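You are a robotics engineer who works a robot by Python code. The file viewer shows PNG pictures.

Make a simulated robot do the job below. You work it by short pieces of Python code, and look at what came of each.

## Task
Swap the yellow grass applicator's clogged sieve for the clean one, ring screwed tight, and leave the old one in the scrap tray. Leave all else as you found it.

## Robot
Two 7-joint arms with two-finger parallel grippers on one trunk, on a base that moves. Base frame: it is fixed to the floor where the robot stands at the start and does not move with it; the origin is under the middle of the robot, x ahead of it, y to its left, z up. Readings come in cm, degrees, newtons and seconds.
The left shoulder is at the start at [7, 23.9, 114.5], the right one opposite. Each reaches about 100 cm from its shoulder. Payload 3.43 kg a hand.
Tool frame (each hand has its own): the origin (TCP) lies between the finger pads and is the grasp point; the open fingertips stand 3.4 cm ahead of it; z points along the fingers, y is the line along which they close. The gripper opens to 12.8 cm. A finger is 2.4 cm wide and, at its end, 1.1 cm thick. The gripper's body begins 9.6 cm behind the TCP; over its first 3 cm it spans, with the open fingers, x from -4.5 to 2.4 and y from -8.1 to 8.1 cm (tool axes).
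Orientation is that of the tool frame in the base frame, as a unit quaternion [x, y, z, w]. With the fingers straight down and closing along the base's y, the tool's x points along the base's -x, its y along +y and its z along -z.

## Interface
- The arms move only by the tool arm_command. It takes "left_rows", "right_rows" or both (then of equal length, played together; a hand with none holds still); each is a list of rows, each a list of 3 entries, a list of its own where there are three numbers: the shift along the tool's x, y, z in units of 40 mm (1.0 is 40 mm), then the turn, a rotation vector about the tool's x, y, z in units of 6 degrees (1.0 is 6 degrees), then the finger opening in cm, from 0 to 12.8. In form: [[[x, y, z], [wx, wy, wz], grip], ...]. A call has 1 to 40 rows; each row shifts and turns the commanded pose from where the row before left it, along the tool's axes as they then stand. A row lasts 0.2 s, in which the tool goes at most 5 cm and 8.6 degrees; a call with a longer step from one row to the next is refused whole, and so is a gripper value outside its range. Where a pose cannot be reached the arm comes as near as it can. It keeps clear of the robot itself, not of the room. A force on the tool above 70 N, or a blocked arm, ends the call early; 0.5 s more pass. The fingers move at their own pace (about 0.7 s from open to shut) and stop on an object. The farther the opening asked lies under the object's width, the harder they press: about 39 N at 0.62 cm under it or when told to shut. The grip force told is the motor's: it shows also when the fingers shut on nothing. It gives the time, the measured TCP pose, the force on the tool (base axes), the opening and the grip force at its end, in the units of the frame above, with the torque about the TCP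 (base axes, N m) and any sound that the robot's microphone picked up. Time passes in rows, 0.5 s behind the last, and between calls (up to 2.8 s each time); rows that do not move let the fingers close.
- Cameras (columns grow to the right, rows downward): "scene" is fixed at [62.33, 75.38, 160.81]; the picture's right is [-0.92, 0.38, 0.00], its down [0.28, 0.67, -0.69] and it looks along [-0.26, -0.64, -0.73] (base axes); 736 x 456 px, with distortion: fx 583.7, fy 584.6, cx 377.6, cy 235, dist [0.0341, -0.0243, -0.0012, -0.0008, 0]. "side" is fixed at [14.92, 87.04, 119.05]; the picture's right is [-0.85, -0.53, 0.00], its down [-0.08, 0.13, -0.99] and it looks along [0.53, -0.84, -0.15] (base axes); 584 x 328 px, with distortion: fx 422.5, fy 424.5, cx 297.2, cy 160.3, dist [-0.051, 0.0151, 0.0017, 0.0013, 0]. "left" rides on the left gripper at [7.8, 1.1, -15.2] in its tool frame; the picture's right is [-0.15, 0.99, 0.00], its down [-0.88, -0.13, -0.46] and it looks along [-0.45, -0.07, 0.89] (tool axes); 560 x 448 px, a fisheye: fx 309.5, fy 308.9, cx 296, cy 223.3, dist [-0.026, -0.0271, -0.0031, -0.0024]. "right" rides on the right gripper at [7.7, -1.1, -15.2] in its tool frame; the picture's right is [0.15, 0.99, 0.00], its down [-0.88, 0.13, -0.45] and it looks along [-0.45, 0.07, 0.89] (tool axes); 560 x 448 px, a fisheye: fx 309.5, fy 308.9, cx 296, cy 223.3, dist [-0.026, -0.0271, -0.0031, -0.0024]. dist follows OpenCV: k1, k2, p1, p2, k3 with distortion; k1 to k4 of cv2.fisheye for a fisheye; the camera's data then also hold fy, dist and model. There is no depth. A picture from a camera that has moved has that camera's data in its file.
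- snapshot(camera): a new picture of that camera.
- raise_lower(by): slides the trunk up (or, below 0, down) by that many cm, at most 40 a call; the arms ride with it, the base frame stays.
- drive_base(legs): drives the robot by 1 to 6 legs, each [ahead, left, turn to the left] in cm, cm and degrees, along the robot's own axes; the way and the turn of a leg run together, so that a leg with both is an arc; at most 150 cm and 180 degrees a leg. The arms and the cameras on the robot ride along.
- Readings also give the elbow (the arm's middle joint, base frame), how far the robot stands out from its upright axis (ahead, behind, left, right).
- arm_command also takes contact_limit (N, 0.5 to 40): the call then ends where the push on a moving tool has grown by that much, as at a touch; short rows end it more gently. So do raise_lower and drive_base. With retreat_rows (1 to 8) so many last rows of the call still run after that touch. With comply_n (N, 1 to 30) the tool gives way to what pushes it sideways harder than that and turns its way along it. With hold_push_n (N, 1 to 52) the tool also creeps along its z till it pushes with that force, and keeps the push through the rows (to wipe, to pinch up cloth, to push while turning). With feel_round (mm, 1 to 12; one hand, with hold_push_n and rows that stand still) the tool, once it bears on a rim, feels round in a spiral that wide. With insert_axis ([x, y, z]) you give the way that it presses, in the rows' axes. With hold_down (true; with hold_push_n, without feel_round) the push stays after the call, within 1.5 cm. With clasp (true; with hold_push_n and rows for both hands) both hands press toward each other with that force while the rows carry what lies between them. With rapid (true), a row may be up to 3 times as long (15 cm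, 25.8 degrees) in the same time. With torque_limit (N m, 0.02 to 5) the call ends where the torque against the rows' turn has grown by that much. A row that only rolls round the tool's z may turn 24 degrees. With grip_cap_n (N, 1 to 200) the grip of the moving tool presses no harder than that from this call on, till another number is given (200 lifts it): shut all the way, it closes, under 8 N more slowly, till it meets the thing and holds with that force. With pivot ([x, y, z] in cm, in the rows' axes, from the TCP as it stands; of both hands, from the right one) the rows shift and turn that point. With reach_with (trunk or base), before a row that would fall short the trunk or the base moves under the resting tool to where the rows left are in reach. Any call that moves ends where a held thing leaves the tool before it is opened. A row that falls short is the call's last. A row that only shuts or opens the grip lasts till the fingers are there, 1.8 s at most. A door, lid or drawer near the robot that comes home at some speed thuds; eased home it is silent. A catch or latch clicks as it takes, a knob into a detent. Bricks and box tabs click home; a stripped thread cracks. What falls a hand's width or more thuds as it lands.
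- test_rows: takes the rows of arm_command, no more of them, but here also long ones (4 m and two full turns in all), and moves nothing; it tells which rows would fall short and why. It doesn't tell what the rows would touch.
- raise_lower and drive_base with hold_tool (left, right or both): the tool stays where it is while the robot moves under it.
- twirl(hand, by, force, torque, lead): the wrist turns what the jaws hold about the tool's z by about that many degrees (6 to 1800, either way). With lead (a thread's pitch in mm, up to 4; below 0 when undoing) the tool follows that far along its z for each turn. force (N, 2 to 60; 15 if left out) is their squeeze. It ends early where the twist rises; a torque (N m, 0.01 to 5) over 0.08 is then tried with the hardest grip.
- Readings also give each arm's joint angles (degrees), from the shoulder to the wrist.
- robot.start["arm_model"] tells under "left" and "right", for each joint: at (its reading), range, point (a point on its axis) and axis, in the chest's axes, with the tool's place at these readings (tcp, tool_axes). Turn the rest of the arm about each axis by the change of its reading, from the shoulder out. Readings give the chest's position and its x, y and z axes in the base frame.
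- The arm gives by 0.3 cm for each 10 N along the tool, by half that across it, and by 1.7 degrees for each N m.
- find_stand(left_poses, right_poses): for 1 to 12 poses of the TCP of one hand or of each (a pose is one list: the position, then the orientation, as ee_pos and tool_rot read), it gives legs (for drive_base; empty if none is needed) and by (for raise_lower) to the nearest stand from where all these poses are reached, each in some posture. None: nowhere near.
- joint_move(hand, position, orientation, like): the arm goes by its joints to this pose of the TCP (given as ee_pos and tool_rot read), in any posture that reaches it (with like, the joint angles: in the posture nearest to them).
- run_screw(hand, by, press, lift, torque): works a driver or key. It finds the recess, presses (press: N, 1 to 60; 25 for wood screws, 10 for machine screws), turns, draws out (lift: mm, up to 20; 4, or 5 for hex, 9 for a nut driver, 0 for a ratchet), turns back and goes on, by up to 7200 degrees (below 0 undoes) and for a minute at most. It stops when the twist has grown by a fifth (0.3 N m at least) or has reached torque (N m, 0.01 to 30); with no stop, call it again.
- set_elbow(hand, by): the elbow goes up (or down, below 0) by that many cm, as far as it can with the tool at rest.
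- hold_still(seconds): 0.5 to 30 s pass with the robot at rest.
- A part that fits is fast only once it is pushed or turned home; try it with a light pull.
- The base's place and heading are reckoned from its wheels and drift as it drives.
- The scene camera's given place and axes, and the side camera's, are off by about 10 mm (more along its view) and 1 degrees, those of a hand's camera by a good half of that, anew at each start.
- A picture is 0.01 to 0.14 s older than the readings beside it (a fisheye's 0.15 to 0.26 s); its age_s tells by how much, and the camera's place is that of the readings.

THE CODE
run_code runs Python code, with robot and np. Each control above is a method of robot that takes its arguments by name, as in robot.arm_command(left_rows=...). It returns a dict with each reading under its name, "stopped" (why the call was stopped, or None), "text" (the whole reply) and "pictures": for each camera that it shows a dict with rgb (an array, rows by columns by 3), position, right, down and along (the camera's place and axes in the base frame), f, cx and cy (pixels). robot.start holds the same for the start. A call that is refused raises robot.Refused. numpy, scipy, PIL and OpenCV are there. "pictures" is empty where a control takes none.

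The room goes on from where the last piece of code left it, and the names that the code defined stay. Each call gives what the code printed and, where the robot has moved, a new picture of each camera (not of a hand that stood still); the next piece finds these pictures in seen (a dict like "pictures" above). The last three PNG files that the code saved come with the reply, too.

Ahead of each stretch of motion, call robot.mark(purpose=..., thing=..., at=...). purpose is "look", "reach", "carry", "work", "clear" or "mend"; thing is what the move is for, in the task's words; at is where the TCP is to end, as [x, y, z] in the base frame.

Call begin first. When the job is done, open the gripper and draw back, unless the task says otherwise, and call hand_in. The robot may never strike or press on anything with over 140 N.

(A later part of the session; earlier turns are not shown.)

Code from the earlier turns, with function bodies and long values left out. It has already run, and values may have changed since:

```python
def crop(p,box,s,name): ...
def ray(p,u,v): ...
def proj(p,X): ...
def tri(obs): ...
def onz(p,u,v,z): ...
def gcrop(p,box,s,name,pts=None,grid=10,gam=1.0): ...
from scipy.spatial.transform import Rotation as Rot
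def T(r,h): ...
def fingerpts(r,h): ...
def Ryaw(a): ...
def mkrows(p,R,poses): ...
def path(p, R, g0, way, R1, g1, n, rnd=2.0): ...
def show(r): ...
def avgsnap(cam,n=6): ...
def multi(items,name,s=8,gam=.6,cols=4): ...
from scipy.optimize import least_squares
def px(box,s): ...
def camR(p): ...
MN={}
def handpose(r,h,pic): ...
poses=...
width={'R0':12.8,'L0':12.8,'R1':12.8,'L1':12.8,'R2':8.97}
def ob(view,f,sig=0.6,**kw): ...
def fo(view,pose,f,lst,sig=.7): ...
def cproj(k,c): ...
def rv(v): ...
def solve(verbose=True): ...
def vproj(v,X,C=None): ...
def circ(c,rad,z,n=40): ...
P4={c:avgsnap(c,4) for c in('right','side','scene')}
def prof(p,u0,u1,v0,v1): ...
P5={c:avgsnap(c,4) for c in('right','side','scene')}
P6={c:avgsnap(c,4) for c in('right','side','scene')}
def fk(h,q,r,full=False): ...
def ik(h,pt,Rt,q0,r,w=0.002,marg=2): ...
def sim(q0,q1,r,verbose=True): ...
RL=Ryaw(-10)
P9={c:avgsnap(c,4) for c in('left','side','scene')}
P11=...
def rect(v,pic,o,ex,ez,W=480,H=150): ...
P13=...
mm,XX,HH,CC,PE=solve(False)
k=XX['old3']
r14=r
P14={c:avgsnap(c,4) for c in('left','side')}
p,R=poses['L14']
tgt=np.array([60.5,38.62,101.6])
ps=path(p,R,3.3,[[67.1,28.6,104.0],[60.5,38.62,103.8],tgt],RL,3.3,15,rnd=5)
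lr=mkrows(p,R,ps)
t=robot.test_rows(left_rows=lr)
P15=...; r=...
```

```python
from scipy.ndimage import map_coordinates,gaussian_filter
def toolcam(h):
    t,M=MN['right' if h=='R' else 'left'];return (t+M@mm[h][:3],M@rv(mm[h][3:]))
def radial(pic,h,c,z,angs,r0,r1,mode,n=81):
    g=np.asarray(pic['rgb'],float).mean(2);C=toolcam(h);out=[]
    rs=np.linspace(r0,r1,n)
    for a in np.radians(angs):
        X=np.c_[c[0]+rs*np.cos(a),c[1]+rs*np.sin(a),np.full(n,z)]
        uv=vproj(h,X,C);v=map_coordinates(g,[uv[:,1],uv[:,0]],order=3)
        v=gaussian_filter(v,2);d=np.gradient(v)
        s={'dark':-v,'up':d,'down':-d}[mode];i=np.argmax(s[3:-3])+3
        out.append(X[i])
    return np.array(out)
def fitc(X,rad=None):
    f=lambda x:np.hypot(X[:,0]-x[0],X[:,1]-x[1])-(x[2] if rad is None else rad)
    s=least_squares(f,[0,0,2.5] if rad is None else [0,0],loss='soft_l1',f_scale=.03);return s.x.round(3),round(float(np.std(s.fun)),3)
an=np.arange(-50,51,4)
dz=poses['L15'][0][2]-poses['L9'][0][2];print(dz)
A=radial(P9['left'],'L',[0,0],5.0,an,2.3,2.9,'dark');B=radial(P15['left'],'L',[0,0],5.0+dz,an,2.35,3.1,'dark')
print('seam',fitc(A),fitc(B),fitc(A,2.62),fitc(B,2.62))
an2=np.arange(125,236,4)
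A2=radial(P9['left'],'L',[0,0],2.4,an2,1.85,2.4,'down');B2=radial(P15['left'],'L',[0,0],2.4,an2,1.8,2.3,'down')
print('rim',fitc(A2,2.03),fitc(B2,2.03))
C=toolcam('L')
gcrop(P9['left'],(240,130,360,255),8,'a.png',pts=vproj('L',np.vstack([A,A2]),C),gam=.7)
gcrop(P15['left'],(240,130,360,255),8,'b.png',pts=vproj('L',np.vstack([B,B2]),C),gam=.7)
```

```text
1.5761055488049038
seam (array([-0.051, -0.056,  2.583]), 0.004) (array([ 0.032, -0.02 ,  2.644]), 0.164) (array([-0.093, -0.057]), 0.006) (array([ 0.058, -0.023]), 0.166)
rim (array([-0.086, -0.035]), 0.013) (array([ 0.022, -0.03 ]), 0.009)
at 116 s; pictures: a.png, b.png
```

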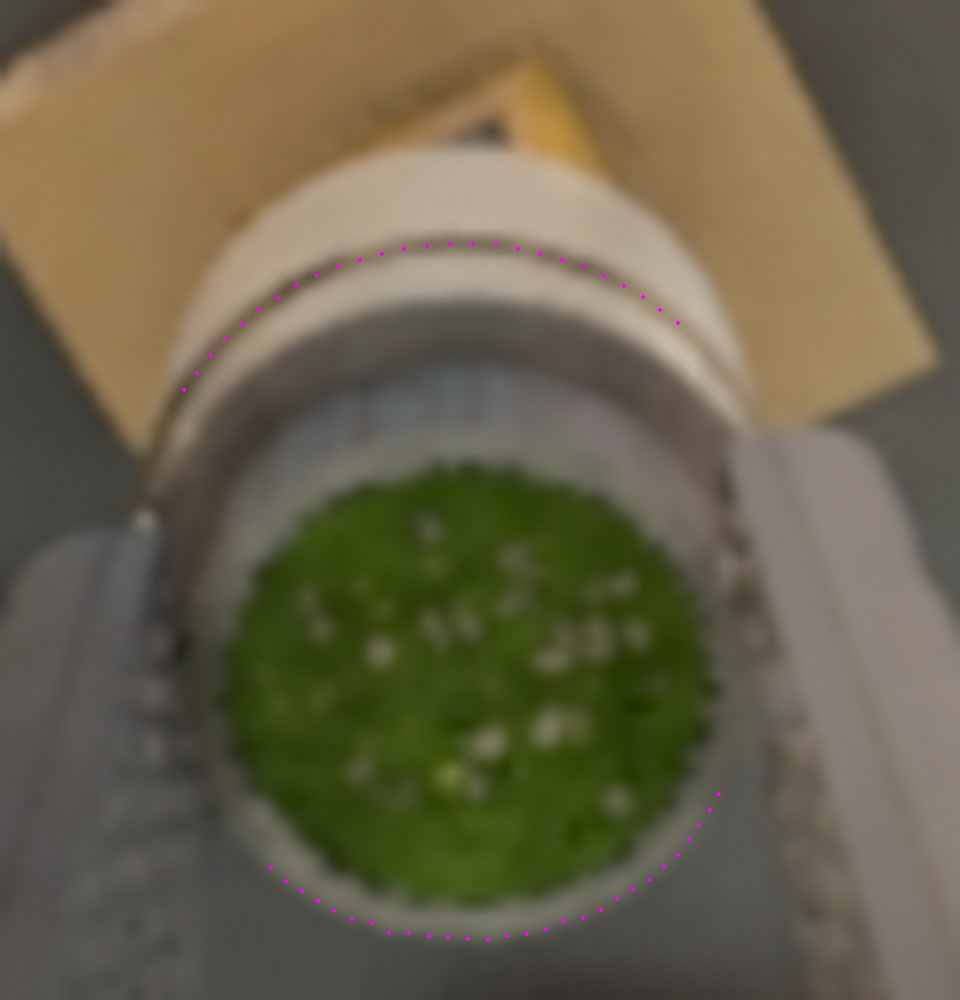

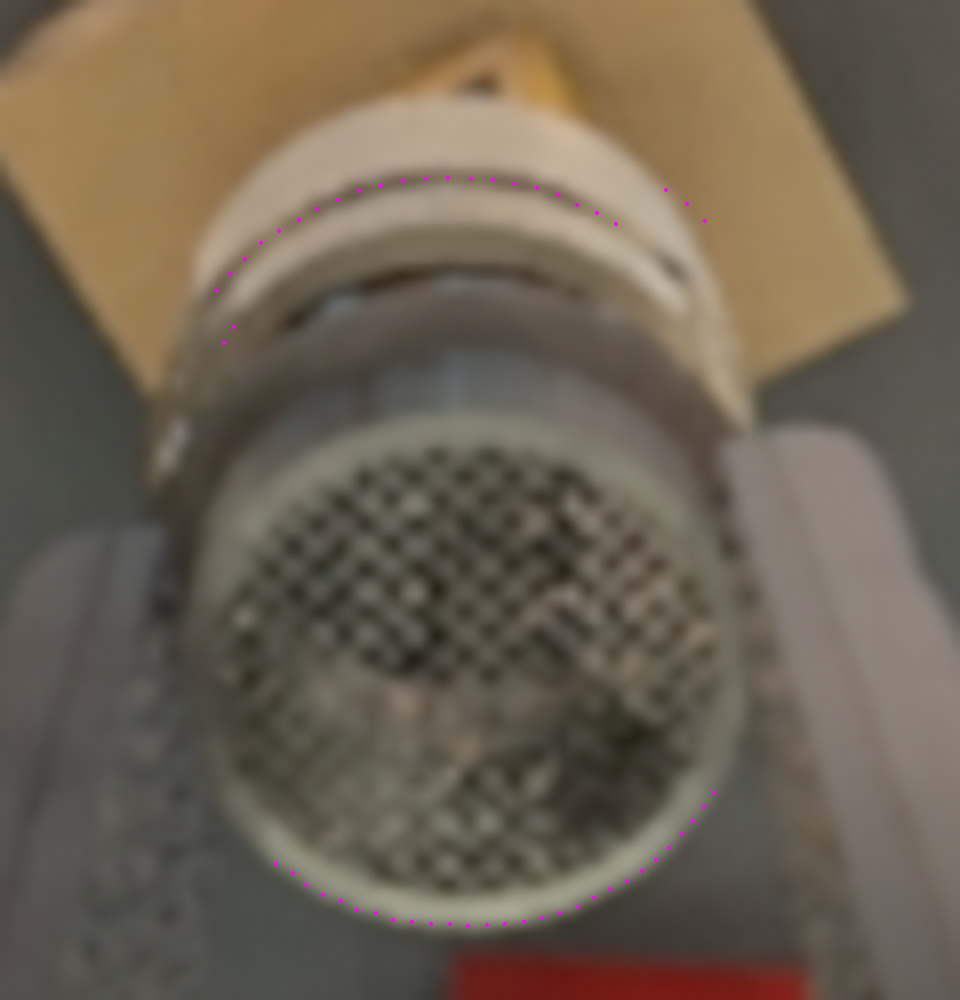

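```python
robot.mark(purpose="carry",thing="the clean sieve, onto the cup",at=[60.5,38.65,99.9])
rows=[[[0.01/4,0.01/4,.3/4],[0,0,0],3.3]]*2+[[[0,0,.15/4],[0,0,0],3.3]]*10
r=robot.arm_command(left_rows=rows,contact_limit=4);r16=r
print({k:r[k] for k in r if k.startswith('left') or k=='stopped' or 'sound' in k})
P16={c:avgsnap(c,6) for c in('left','side')}
multi([(P9['left'],(298,190),62),(P16['left'],(298,190),62)],'a.png',s=6,gam=.7)
multi([(P9['side'],(218,240),40),(P16['side'],(218,240),40)],'b.png',s=9,gam=.7)
```

```text
{'stopped': "stopped in row 12 (left hand): the force on the tool changed by as much as was asked; the commanded pose now lies on the row's line, as far along as the tool got", 'left_ee_pos': [60.68, 38.64, 99.9], 'left_tool_rot': [0.089, 0.996, 0.001, 0.0], 'left_contact_force': [0.4, -0.1, 0.2], 'left_moment': [0.03, 0.0, 0.02], 'left_width': 3.95, 'left_grasp_force': 19.0, 'left_joint angles': [102.3, 26.4, -91.6, 106.5, 101.3, -90.6, 69.9], 'left_elbow': [50.97, 71.16, 122.73], "left joints allow a turn about the tool's z of": [240.0, -130.0]}
at 119 s; pictures: scene, left, side, a.png, b.png
```

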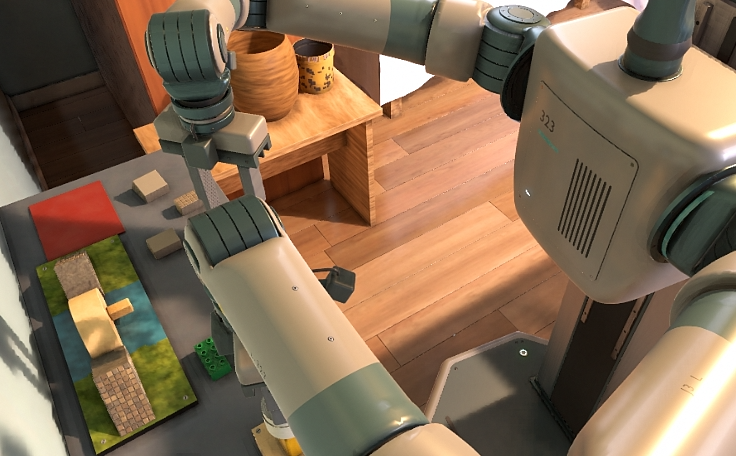

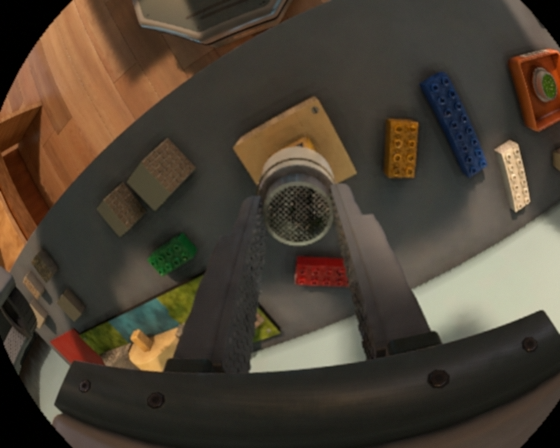

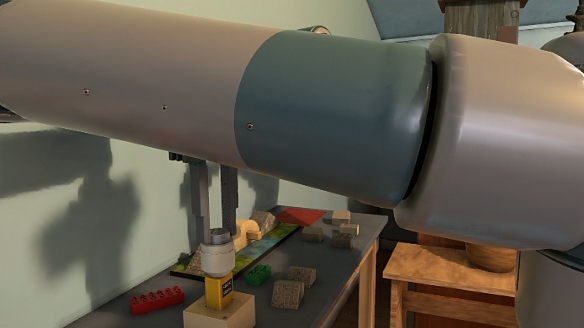

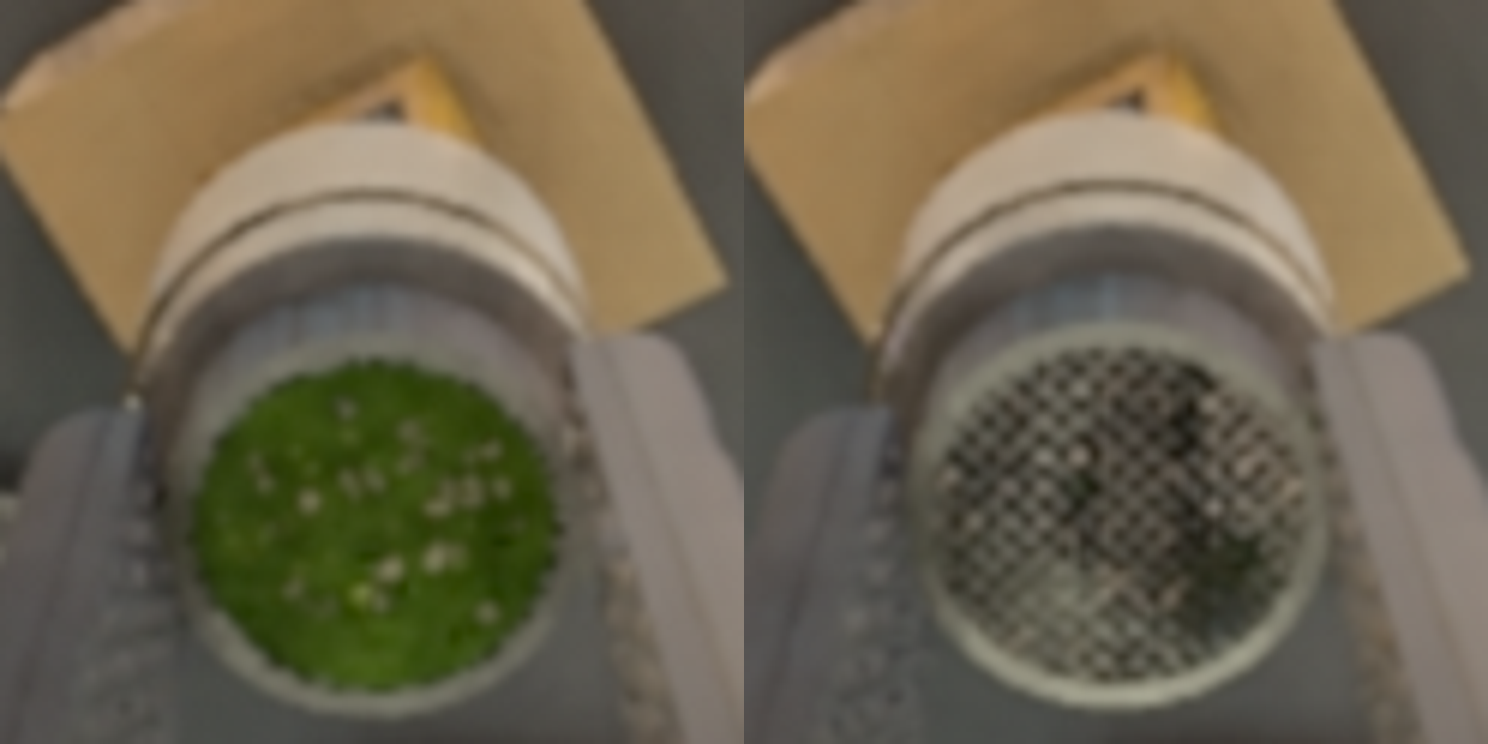

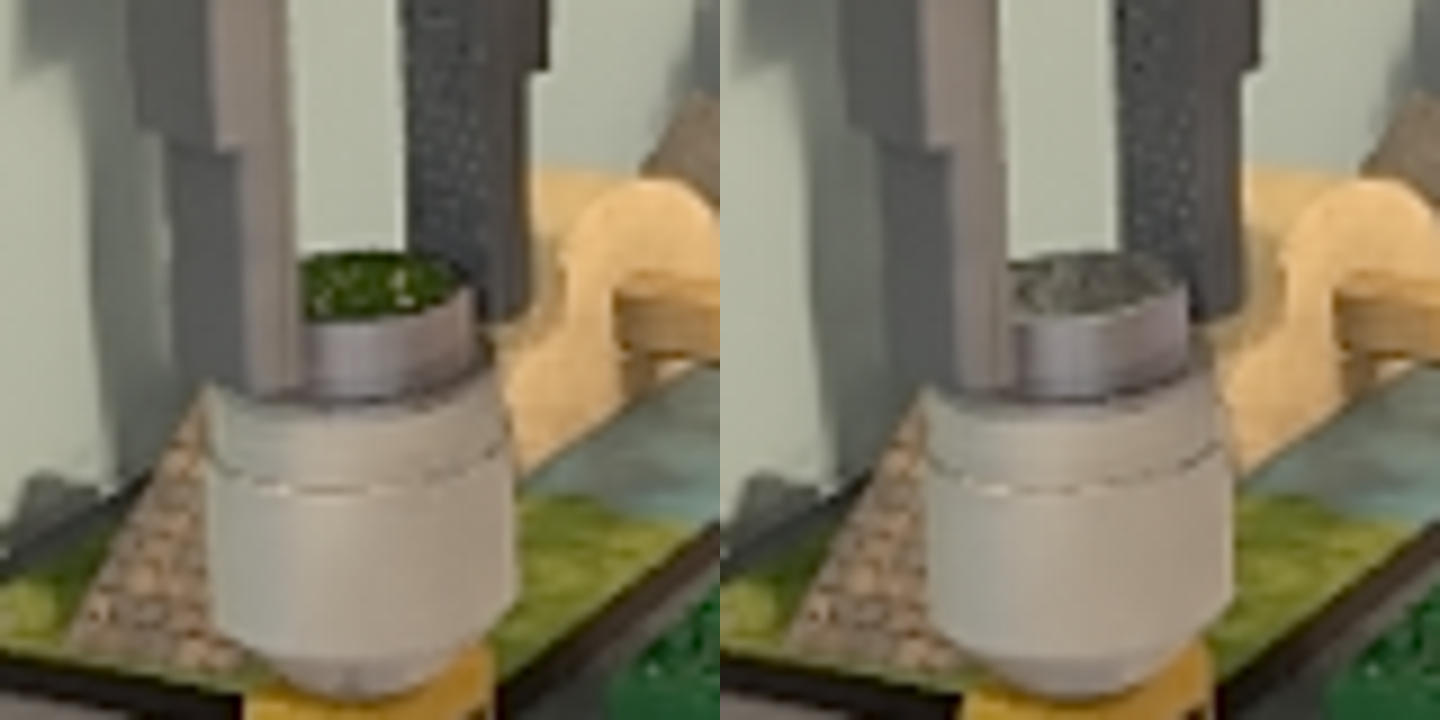

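```python
pl,Rl=T(r16,'left');pr,Rr_=T(r16,'right')
robot.mark(purpose="clear",thing="the clean sieve, seated on the cup",at=list(map(float,pl)))
r=robot.arm_command(left_rows=[[[0,0,0],[0,0,0],5.8]]);print(r['left_width'])
n=17
lps=path(pl,Rl,5.8,[[60.6,38.7,106],[53,67,112]],Ryaw(0),8,n,rnd=3.5)
RR=Ryaw(50.5)
tgt=np.array([60.55,38.6,102.2])
rps=[(pr,Rr_,5.2)]*5+path(pr,Rr_,5.2,[[60.55,38.6,104.0],tgt],RR,5.2,n-3,rnd=2)
lps+= [lps[-1]]*(len(rps)-len(lps))
print(min(np.linalg.norm((a[0]-b[0])[:2]) for a,b in zip(lps,rps)))
lr=mkrows(pl,Rl,lps);rr=mkrows(pr,Rr_,rps)
t=robot.test_rows(left_rows=lr,right_rows=rr);print(t['text'])
if 'every row' in t['text']:
    robot.mark(purpose="carry",thing="the ring, back over the clean sieve",at=list(map(float,tgt)))
    r=robot.arm_command(left_rows=lr,right_rows=rr,grip_cap_n=200);r17=r;print(r['text'])
    P17={c:avgsnap(c,6) for c in('right','side','scene')}
    poses['R17']=handpose(r17,'right',P17['right']);width['R17']=r17['right_width']
    print(poses['R17'][0].round(2),Rot.from_matrix(poses['R17'][1]@RR.T).as_rotvec(degrees=True).round(2))
    multi([(P5['right'],(288,190),62),(P17['right'],(288,190),62)],'a.png',s=6,gam=.6)
    multi([(P6['side'],(218,240),40),(P17['side'],(218,240),40)],'b.png',s=9,gam=.7)
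```

```text
5.85
26.365125412051324
every row is in reach
t: 125.1
left_ee_pos: [52.85, 66.94, 111.75]
left_tool_rot: [0.001, 1.0, -0.002, 0.002]
left_contact_force: [-0.5, -0.3, 0.6]
left_moment: [0.03, 0.02, 0.0]
left_width: 7.97
left_grasp_force: 0.1
left_joint angles: [113.7, 62.8, -84.8, 116.0, 111.8, -107.9, 57.3]
left_elbow: [32.82, 91.9, 124.06]
right_ee_pos: [60.44, 38.51, 102.2]
right_tool_rot: [-0.427, 0.904, 0.0, 0.0]
right_contact_force: [-0.1, 0.6, -0.7]
right_moment: [0.0, -0.01, 0.03]
right_width: 5.76
right_grasp_force: 38.2
right_joint angles: [97.2, 6.9, -81.8, 92.0, -82.7, 98.6, -144.5]
right_elbow: [54.4, 5.29, 120.11]
left joints allow a turn about the tool's z of: [230.0, -120.0]
right joints allow a turn about the tool's z of: [360.0, -20.0]
trunk travel left (down, up): [-62.4, 31.6]
robot x, y, heading: [4.79, 31.36, -0.1]
stands out: [62.0, 29.9, 68.3, 31.9]
chest position: [5.42, 31.54, 114.6]
chest axes: [[1.0, -0.0025, -0.004], [0.0025, 1.0, -0.0016], [0.004, 0.0016, 1.0]]
[ 60.52  38.49 102.2 ] [ 0.01 -0.04  0.05]
at 125 s; pictures: scene, right, left, side, a.png, b.png
```

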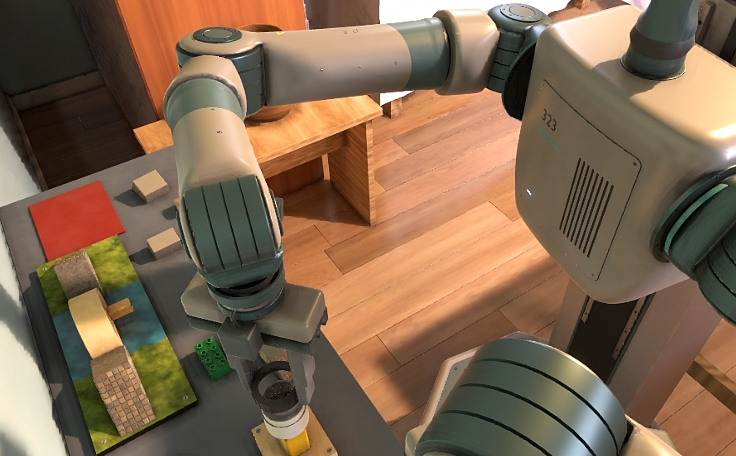

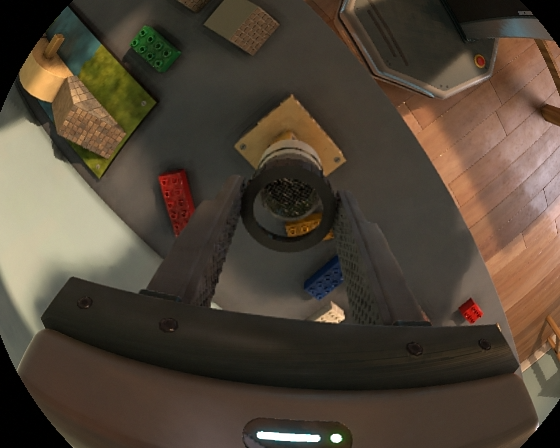

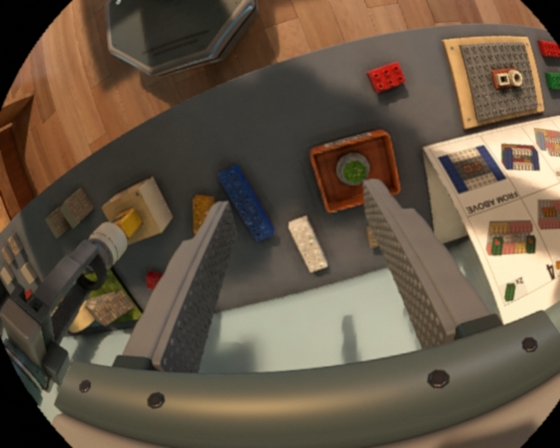

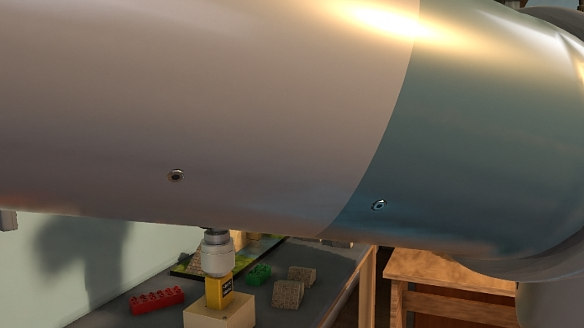

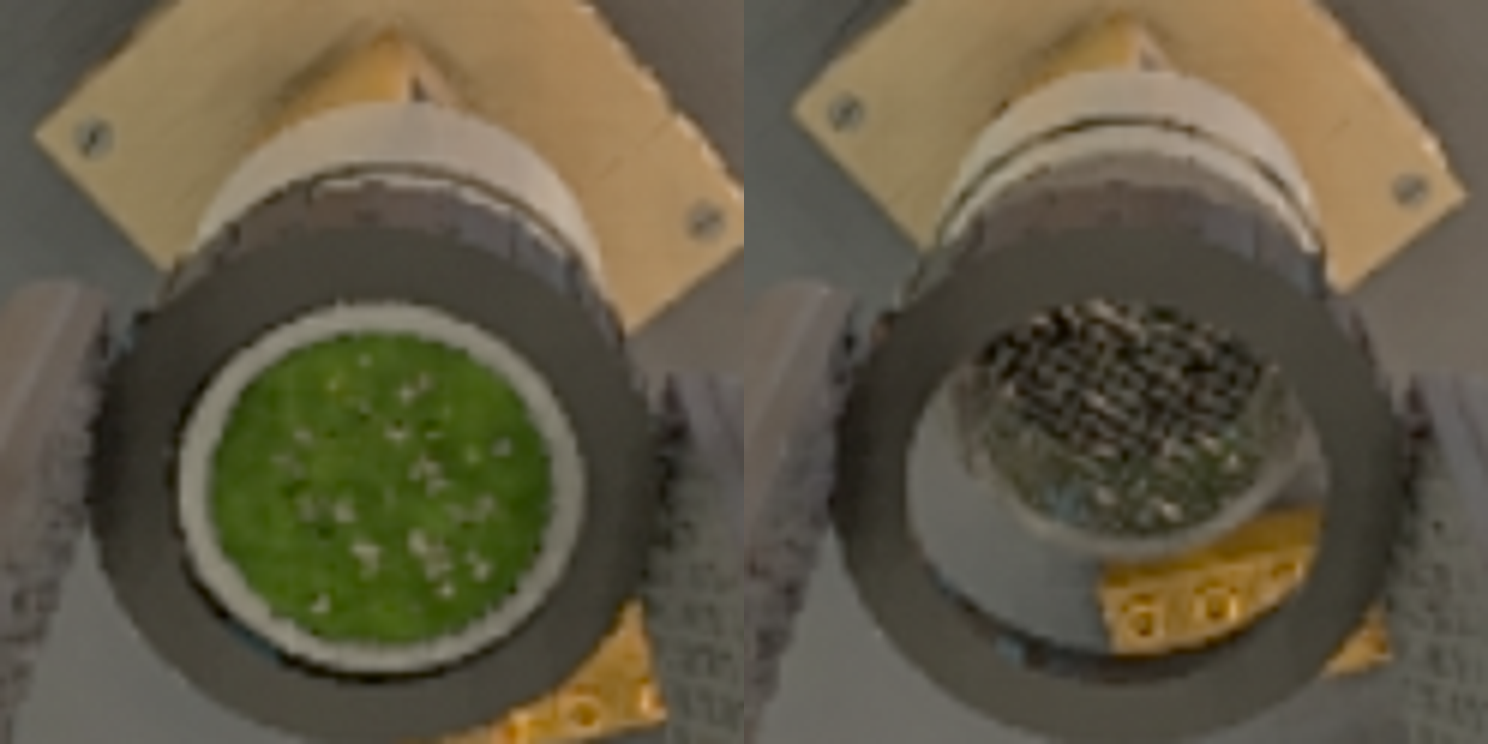

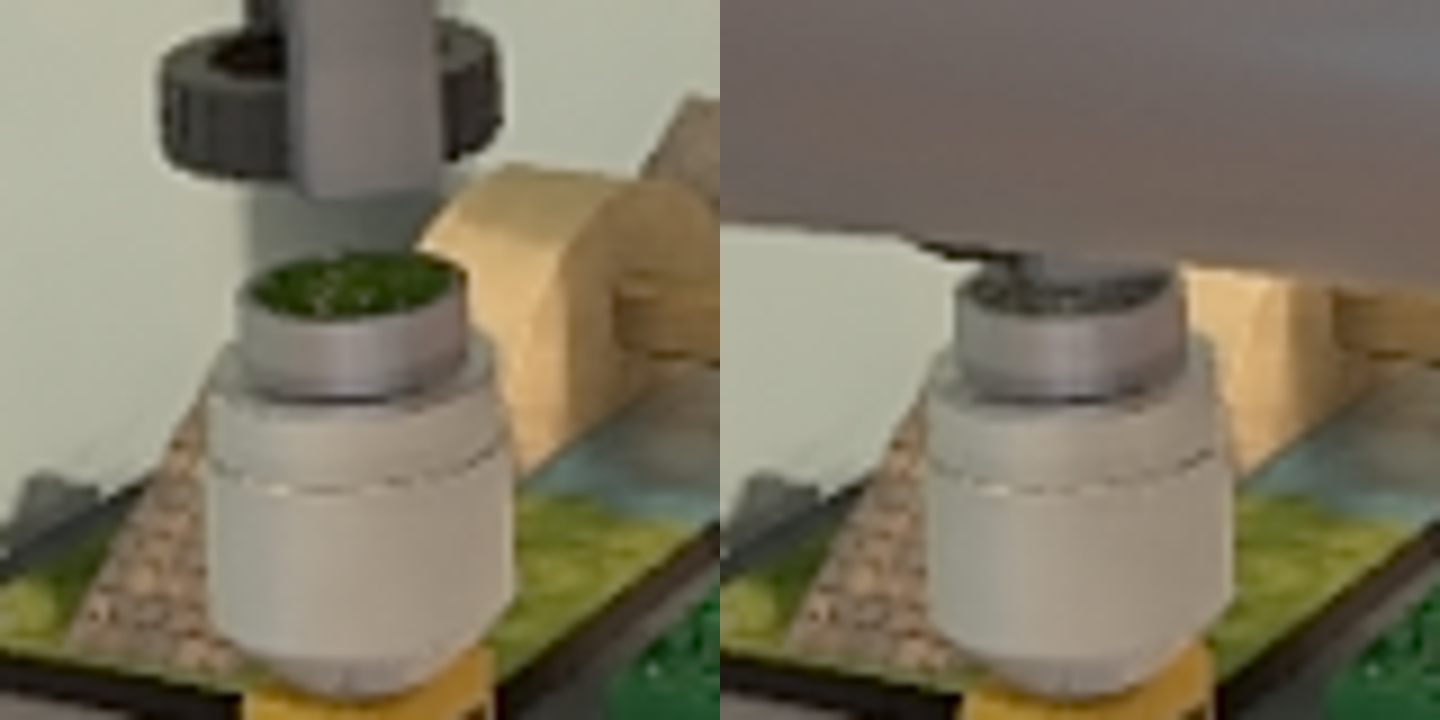

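```python
C=toolcam('R')
an=np.arange(-44,45,4)
for nm,Q,k in(('R5',P5,'R5'),('R6',P6,'R6'),('R17',P17,'R17')):
    z=poses[k][0][2]-94.9
    B=radial(Q['right'],'R',[0,0],z,an if nm!='R5' else np.arange(-10,45,3),2.45,3.0,'dark')
    print(nm,'z',round(z,2),'seam',fitc(B),fitc(B,2.6))
    if nm=='R17': Bs=B
zr=2.0
Ro=radial(P17['right'],'R',[0,0],zr,np.r_[np.arange(125,150,4),np.arange(165,236,4)],2.6,3.2,'up')
Ri=radial(P17['right'],'R',[0,0],zr,np.r_[np.arange(60,115,4),np.arange(255,300,4)],1.8,2.4,'down')
print('ring outer',fitc(Ro),fitc(Ro,2.92),'inner',fitc(Ri))
S5=radial(P5['right'],'R',[0,0],poses['R5'][0][2]-97.45,np.arange(0,360,6),1.85,2.35,'down');print('old collar R5',fitc(S5))
S17=radial(P17['right'],'R',[0,0],poses['R17'][0][2]-97.45,np.arange(150,230,4),1.7,2.3,'down');print('collar R17',fitc(S17,2.03))
gcrop(P17['right'],(228,128,352,258),8,'a.png',pts=vproj('R',np.vstack([Bs,Ro,Ri,S17]),C),gam=.5)
gcrop(P17['right'],(228,128,352,258),8,'b.png',pts=vproj('R',np.vstack([circ([0,0],2.92,zr),circ([0,0],2.15,zr),circ([0,0],2.92,zr+1.4)]),C),gam=.5)
```

```text
R5 z 4.59 seam (array([0.746, 0.099, 1.884]), 0.066) (array([ 0.023, -0.115]), 0.066)
R6 z 8.62 seam (array([0.42 , 0.025, 2.233]), 0.047) (array([0.034, 0.104]), 0.077)
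R17 z 7.3 seam (array([-0.097,  0.027,  2.625]), 0.007) (array([-0.07 ,  0.027]), 0.008)
ring outer (array([-0.188,  0.01 ,  2.934]), 0.016) (array([-0.205,  0.01 ]), 0.016) inner (array([-0.181, -0.021,  2.122]), 0.019)
old collar R5 (array([-0.155,  0.054,  2.037]), 0.016)
collar R17 (array([-0.022, -0.232]), 0.17)
at 125 s; pictures: a.png, b.png
```

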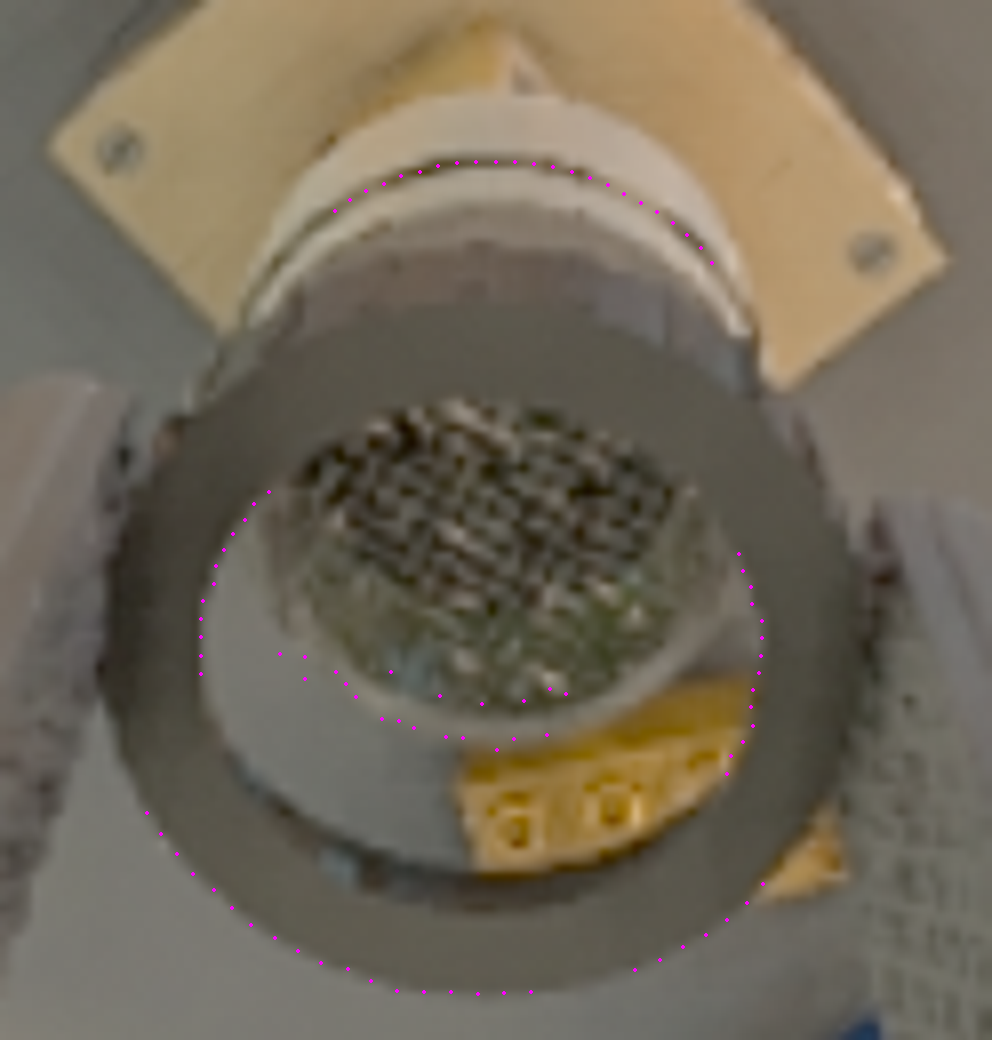

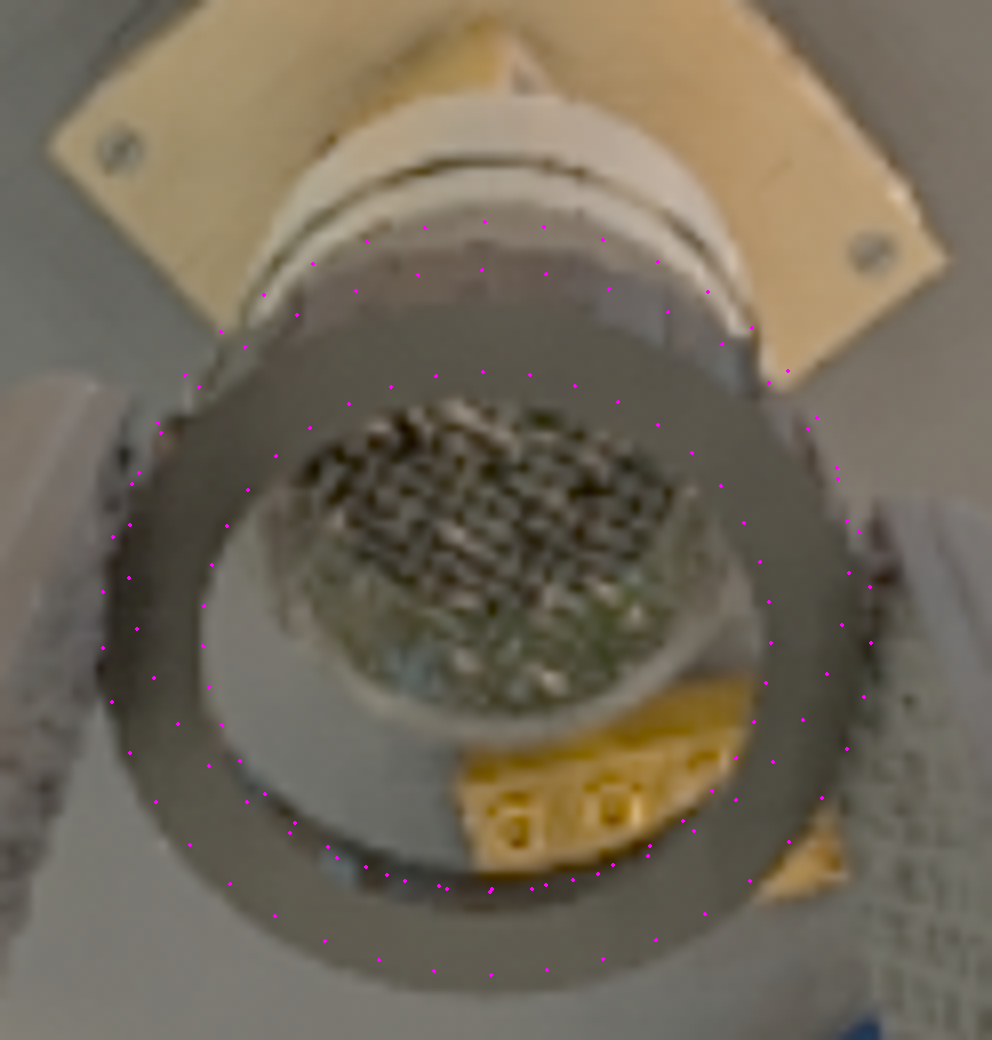

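```python
robot.mark(purpose="carry",thing="the ring, onto the cup's thread",at=[60.5,38.5,99.0])
rows=[[[0.05/4,0.015/4,.5/4],[0,0,0],5.2]]*2+[[[0,0,.4/4],[0,0,0],5.2]]*3+[[[0,0,.15/4],[0,0,0],5.2]]*11
r=robot.arm_command(right_rows=rows,contact_limit=4);r18=r
print({k:r[k] for k in r if k.startswith('right') or k=='stopped' or 'sound' in k})
P18={c:avgsnap(c,6) for c in('right','side')}
poses['R18']=handpose(r18,'right',P18['right']);width['R18']=r18['right_width']
print(poses['R18'][0].round(2),Rot.from_matrix(poses['R18'][1]@RR.T).as_rotvec(degrees=True).round(2))
multi([(P5['right'],(288,190),62),(P18['right'],(288,190),62)],'a.png',s=6,gam=.6)
multi([(P4['side'],(218,250),40),(P18['side'],(218,250),40)],'b.png',s=9,gam=.7)
```

```text
{'stopped': "stopped in row 12 (right hand): the force on the tool changed by as much as was asked; the commanded pose now lies on the row's line, as far along as the tool got", 'right_ee_pos': [60.49, 38.51, 99.58], 'right_tool_rot': [-0.427, 0.904, 0.0, -0.001], 'right_contact_force': [0.0, -0.7, 0.8], 'right_moment': [0.04, -0.03, -0.01], 'right_width': 5.76, 'right_grasp_force': 37.9, 'right_joint angles': [95.1, 7.1, -83.1, 93.0, -84.7, 97.1, -144.3], 'right_elbow': [54.69, 5.52, 118.95], "right joints allow a turn about the tool's z of": [320.0, -20.0]}
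[60.54 38.45 99.57] [ 0.02 -0.02  0.01]
at 128 s; pictures: scene, right, side, a.png, b.png
```

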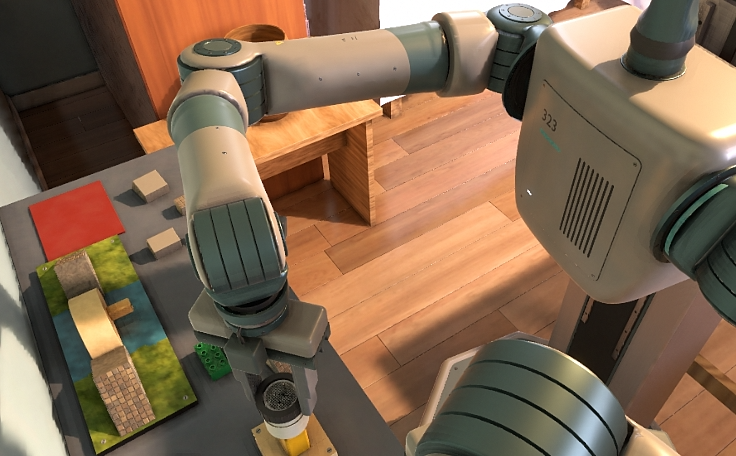

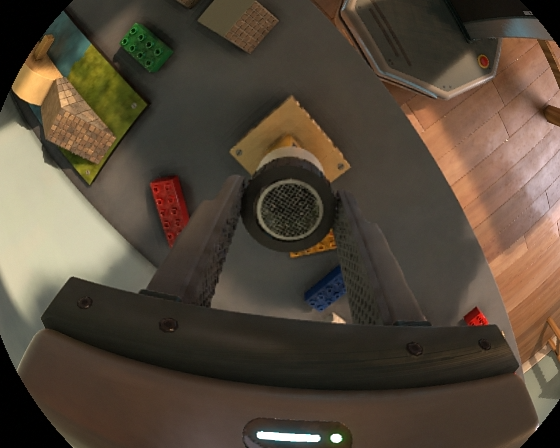

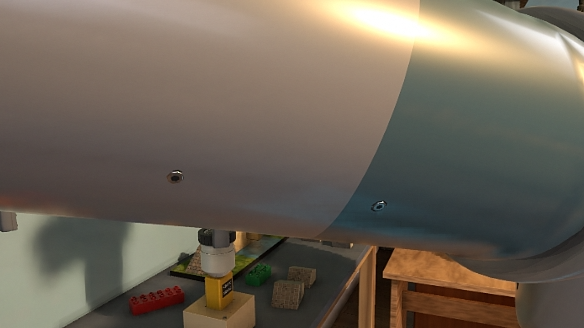

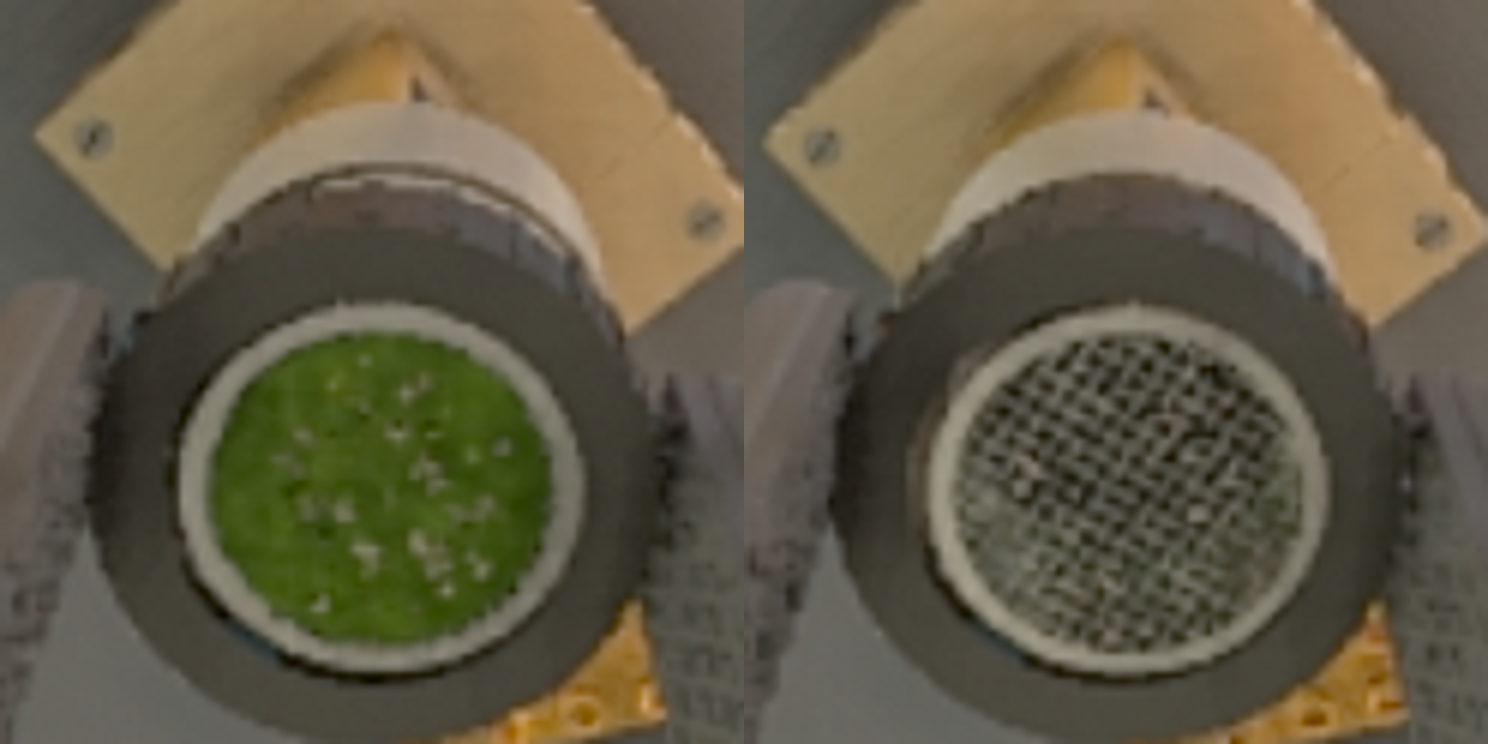

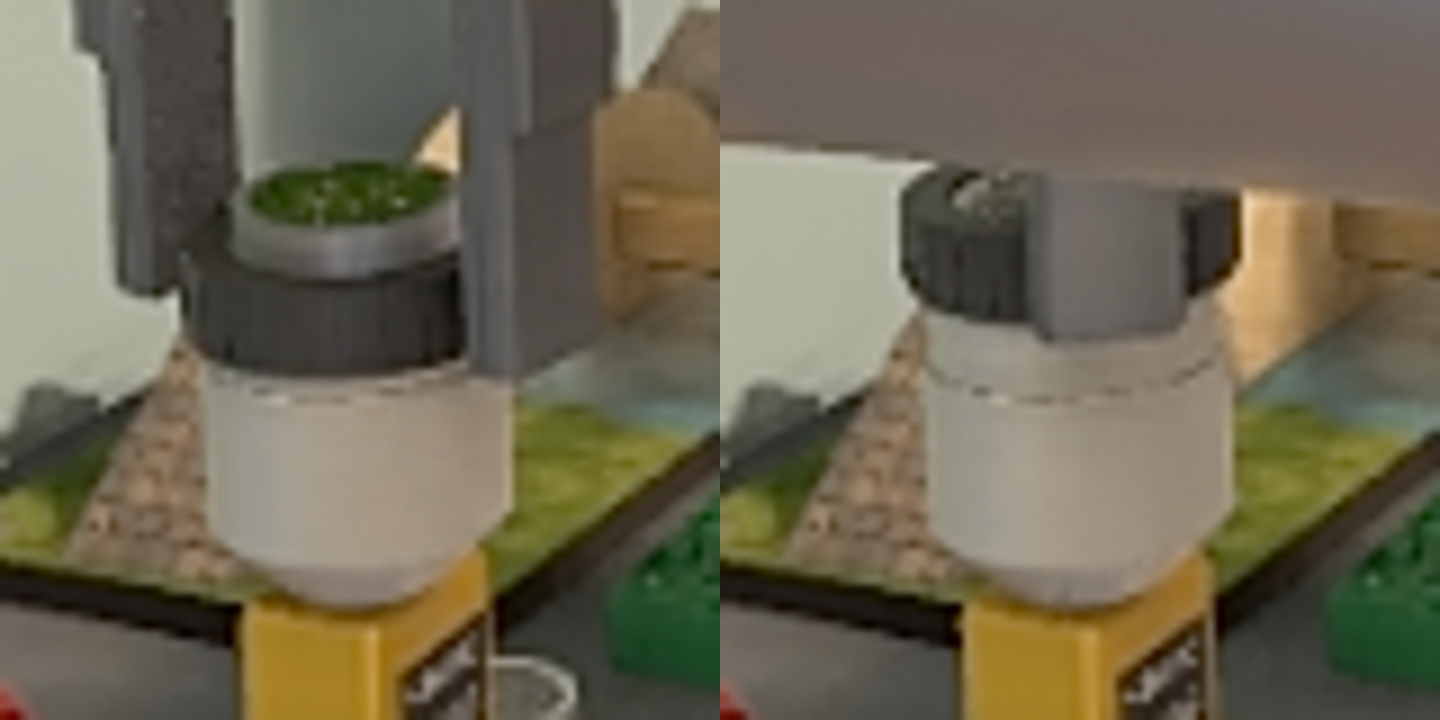

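```python
S18=radial(P18['right'],'R',[-.15,.08],poses['R18'][0][2]-97.45,np.arange(0,360,6),1.85,2.35,'down');print('collar R18',fitc(S18))
Ro=radial(P18['right'],'R',[0,0],zr,np.r_[np.arange(165,236,4)],2.6,3.3,'up');print('ring',fitc(Ro,2.92))
C=toolcam('R')
gcrop(P18['right'],(228,128,352,258),8,'a.png',pts=vproj('R',np.vstack([S18,circ([-.19,-.01],2.122,zr)]),C),gam=.5)
gcrop(P18['scene'],(245,355,325,445),11,'b.png',gam=.6) if 'scene' in P18 else gcrop(avgsnap('scene'),(245,355,325,445),11,'b.png',gam=.6)
```

```text
collar R18 (array([-0.225,  0.098,  2.031]), 0.018)
ring (array([-0.206,  0.012]), 0.04)
at 128 s; pictures: a.png, b.png
```

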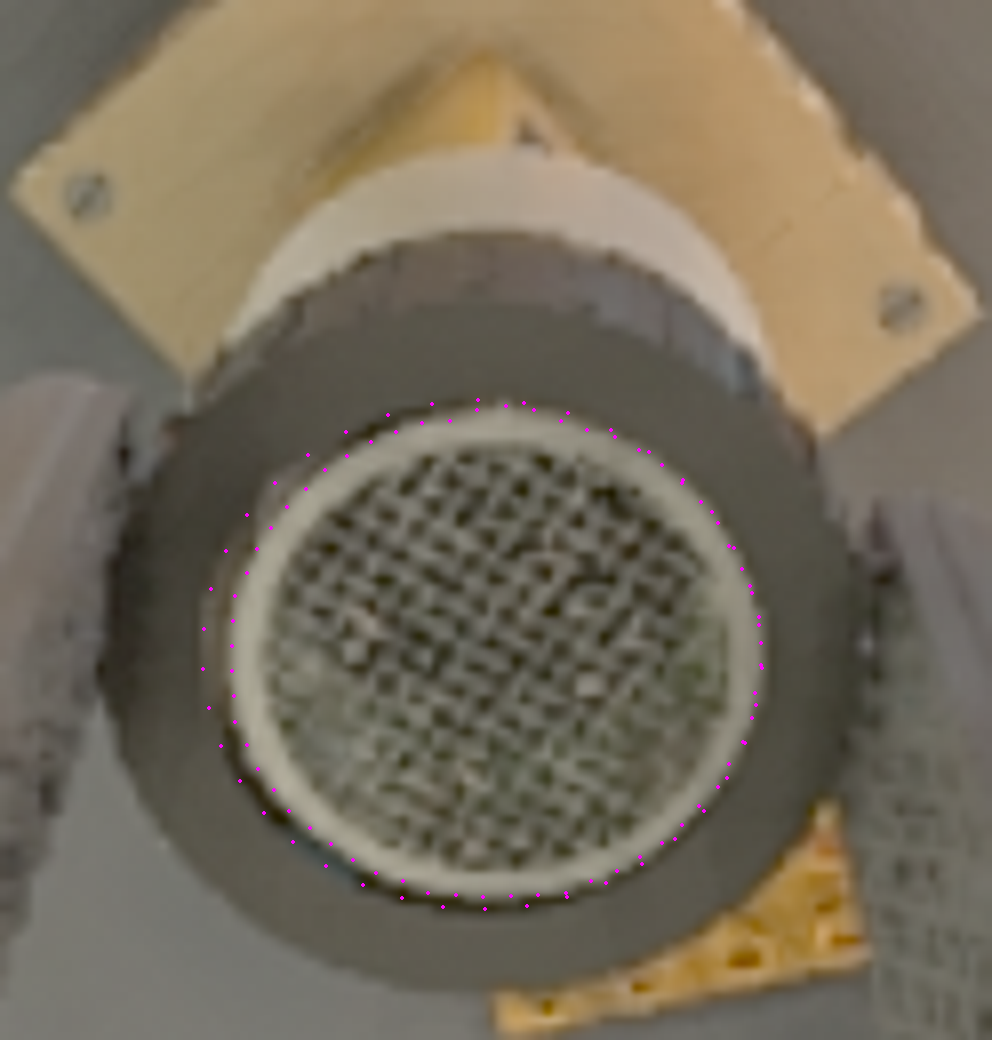

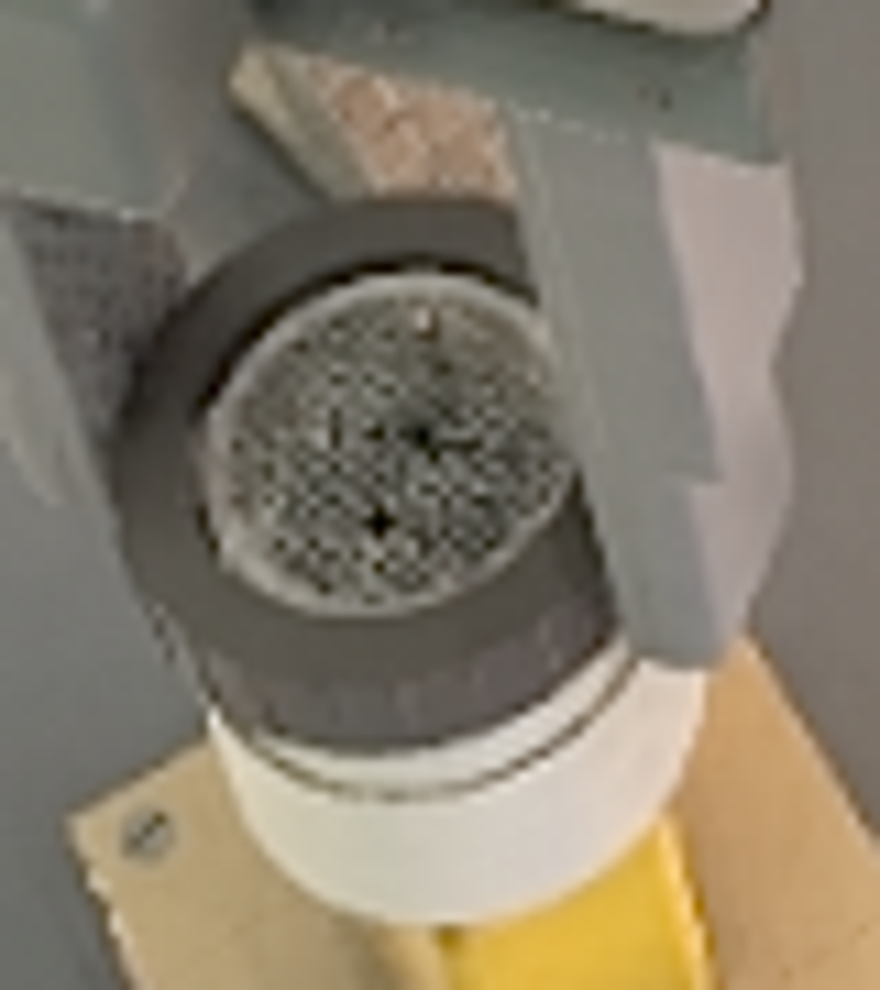

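```python
robot.mark(purpose="carry",thing="the ring, onto the cup's thread",at=[60.45,38.55,99.0])
rows=[[[-0.02/4,0.07/4,0],[0,0,0],5.2],[[-0.01/4,0.05/4,0.03/4],[0,0,0],5.2]]+[[[0,0,.1/4],[0,0,0],5.2]]*11
r=robot.arm_command(right_rows=rows,contact_limit=5);r19=r
print({k:r[k] for k in r if k.startswith('right') or k=='stopped' or 'sound' in k})
P19={c:avgsnap(c,6) for c in('right','side')}
poses['R19']=handpose(r19,'right',P19['right']);width['R19']=r19['right_width']
print(poses['R19'][0].round(2),Rot.from_matrix(poses['R19'][1]@RR.T).as_rotvec(degrees=True).round(2))
multi([(P18['right'],(288,190),62),(P19['right'],(288,190),62)],'a.png',s=6,gam=.6)
multi([(P18['side'],(218,250),40),(P19['side'],(218,250),40)],'b.png',s=9,gam=.7)
```

```text
{'stopped': "stopped in row 12 (right hand): the force on the tool changed by as much as was asked; the commanded pose now lies on the row's line, as far along as the tool got", 'right_ee_pos': [60.36, 38.62, 99.03], 'right_tool_rot': [-0.427, 0.904, -0.005, 0.003], 'right_contact_force': [-0.2, -0.9, -0.2], 'right_moment': [-0.05, -0.06, -0.01], 'right_width': 5.76, 'right_grasp_force': 37.6, 'right_joint angles': [94.9, 6.9, -83.6, 93.3, -85.4, 96.9, -143.7], 'right_elbow': [54.84, 5.43, 118.75], "right joints allow a turn about the tool's z of": [320.0, -20.0]}
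[60.41 38.6  99.01] [-0.4  -0.51  0.02]
at 131 s; pictures: scene, right, side, a.png, b.png
```

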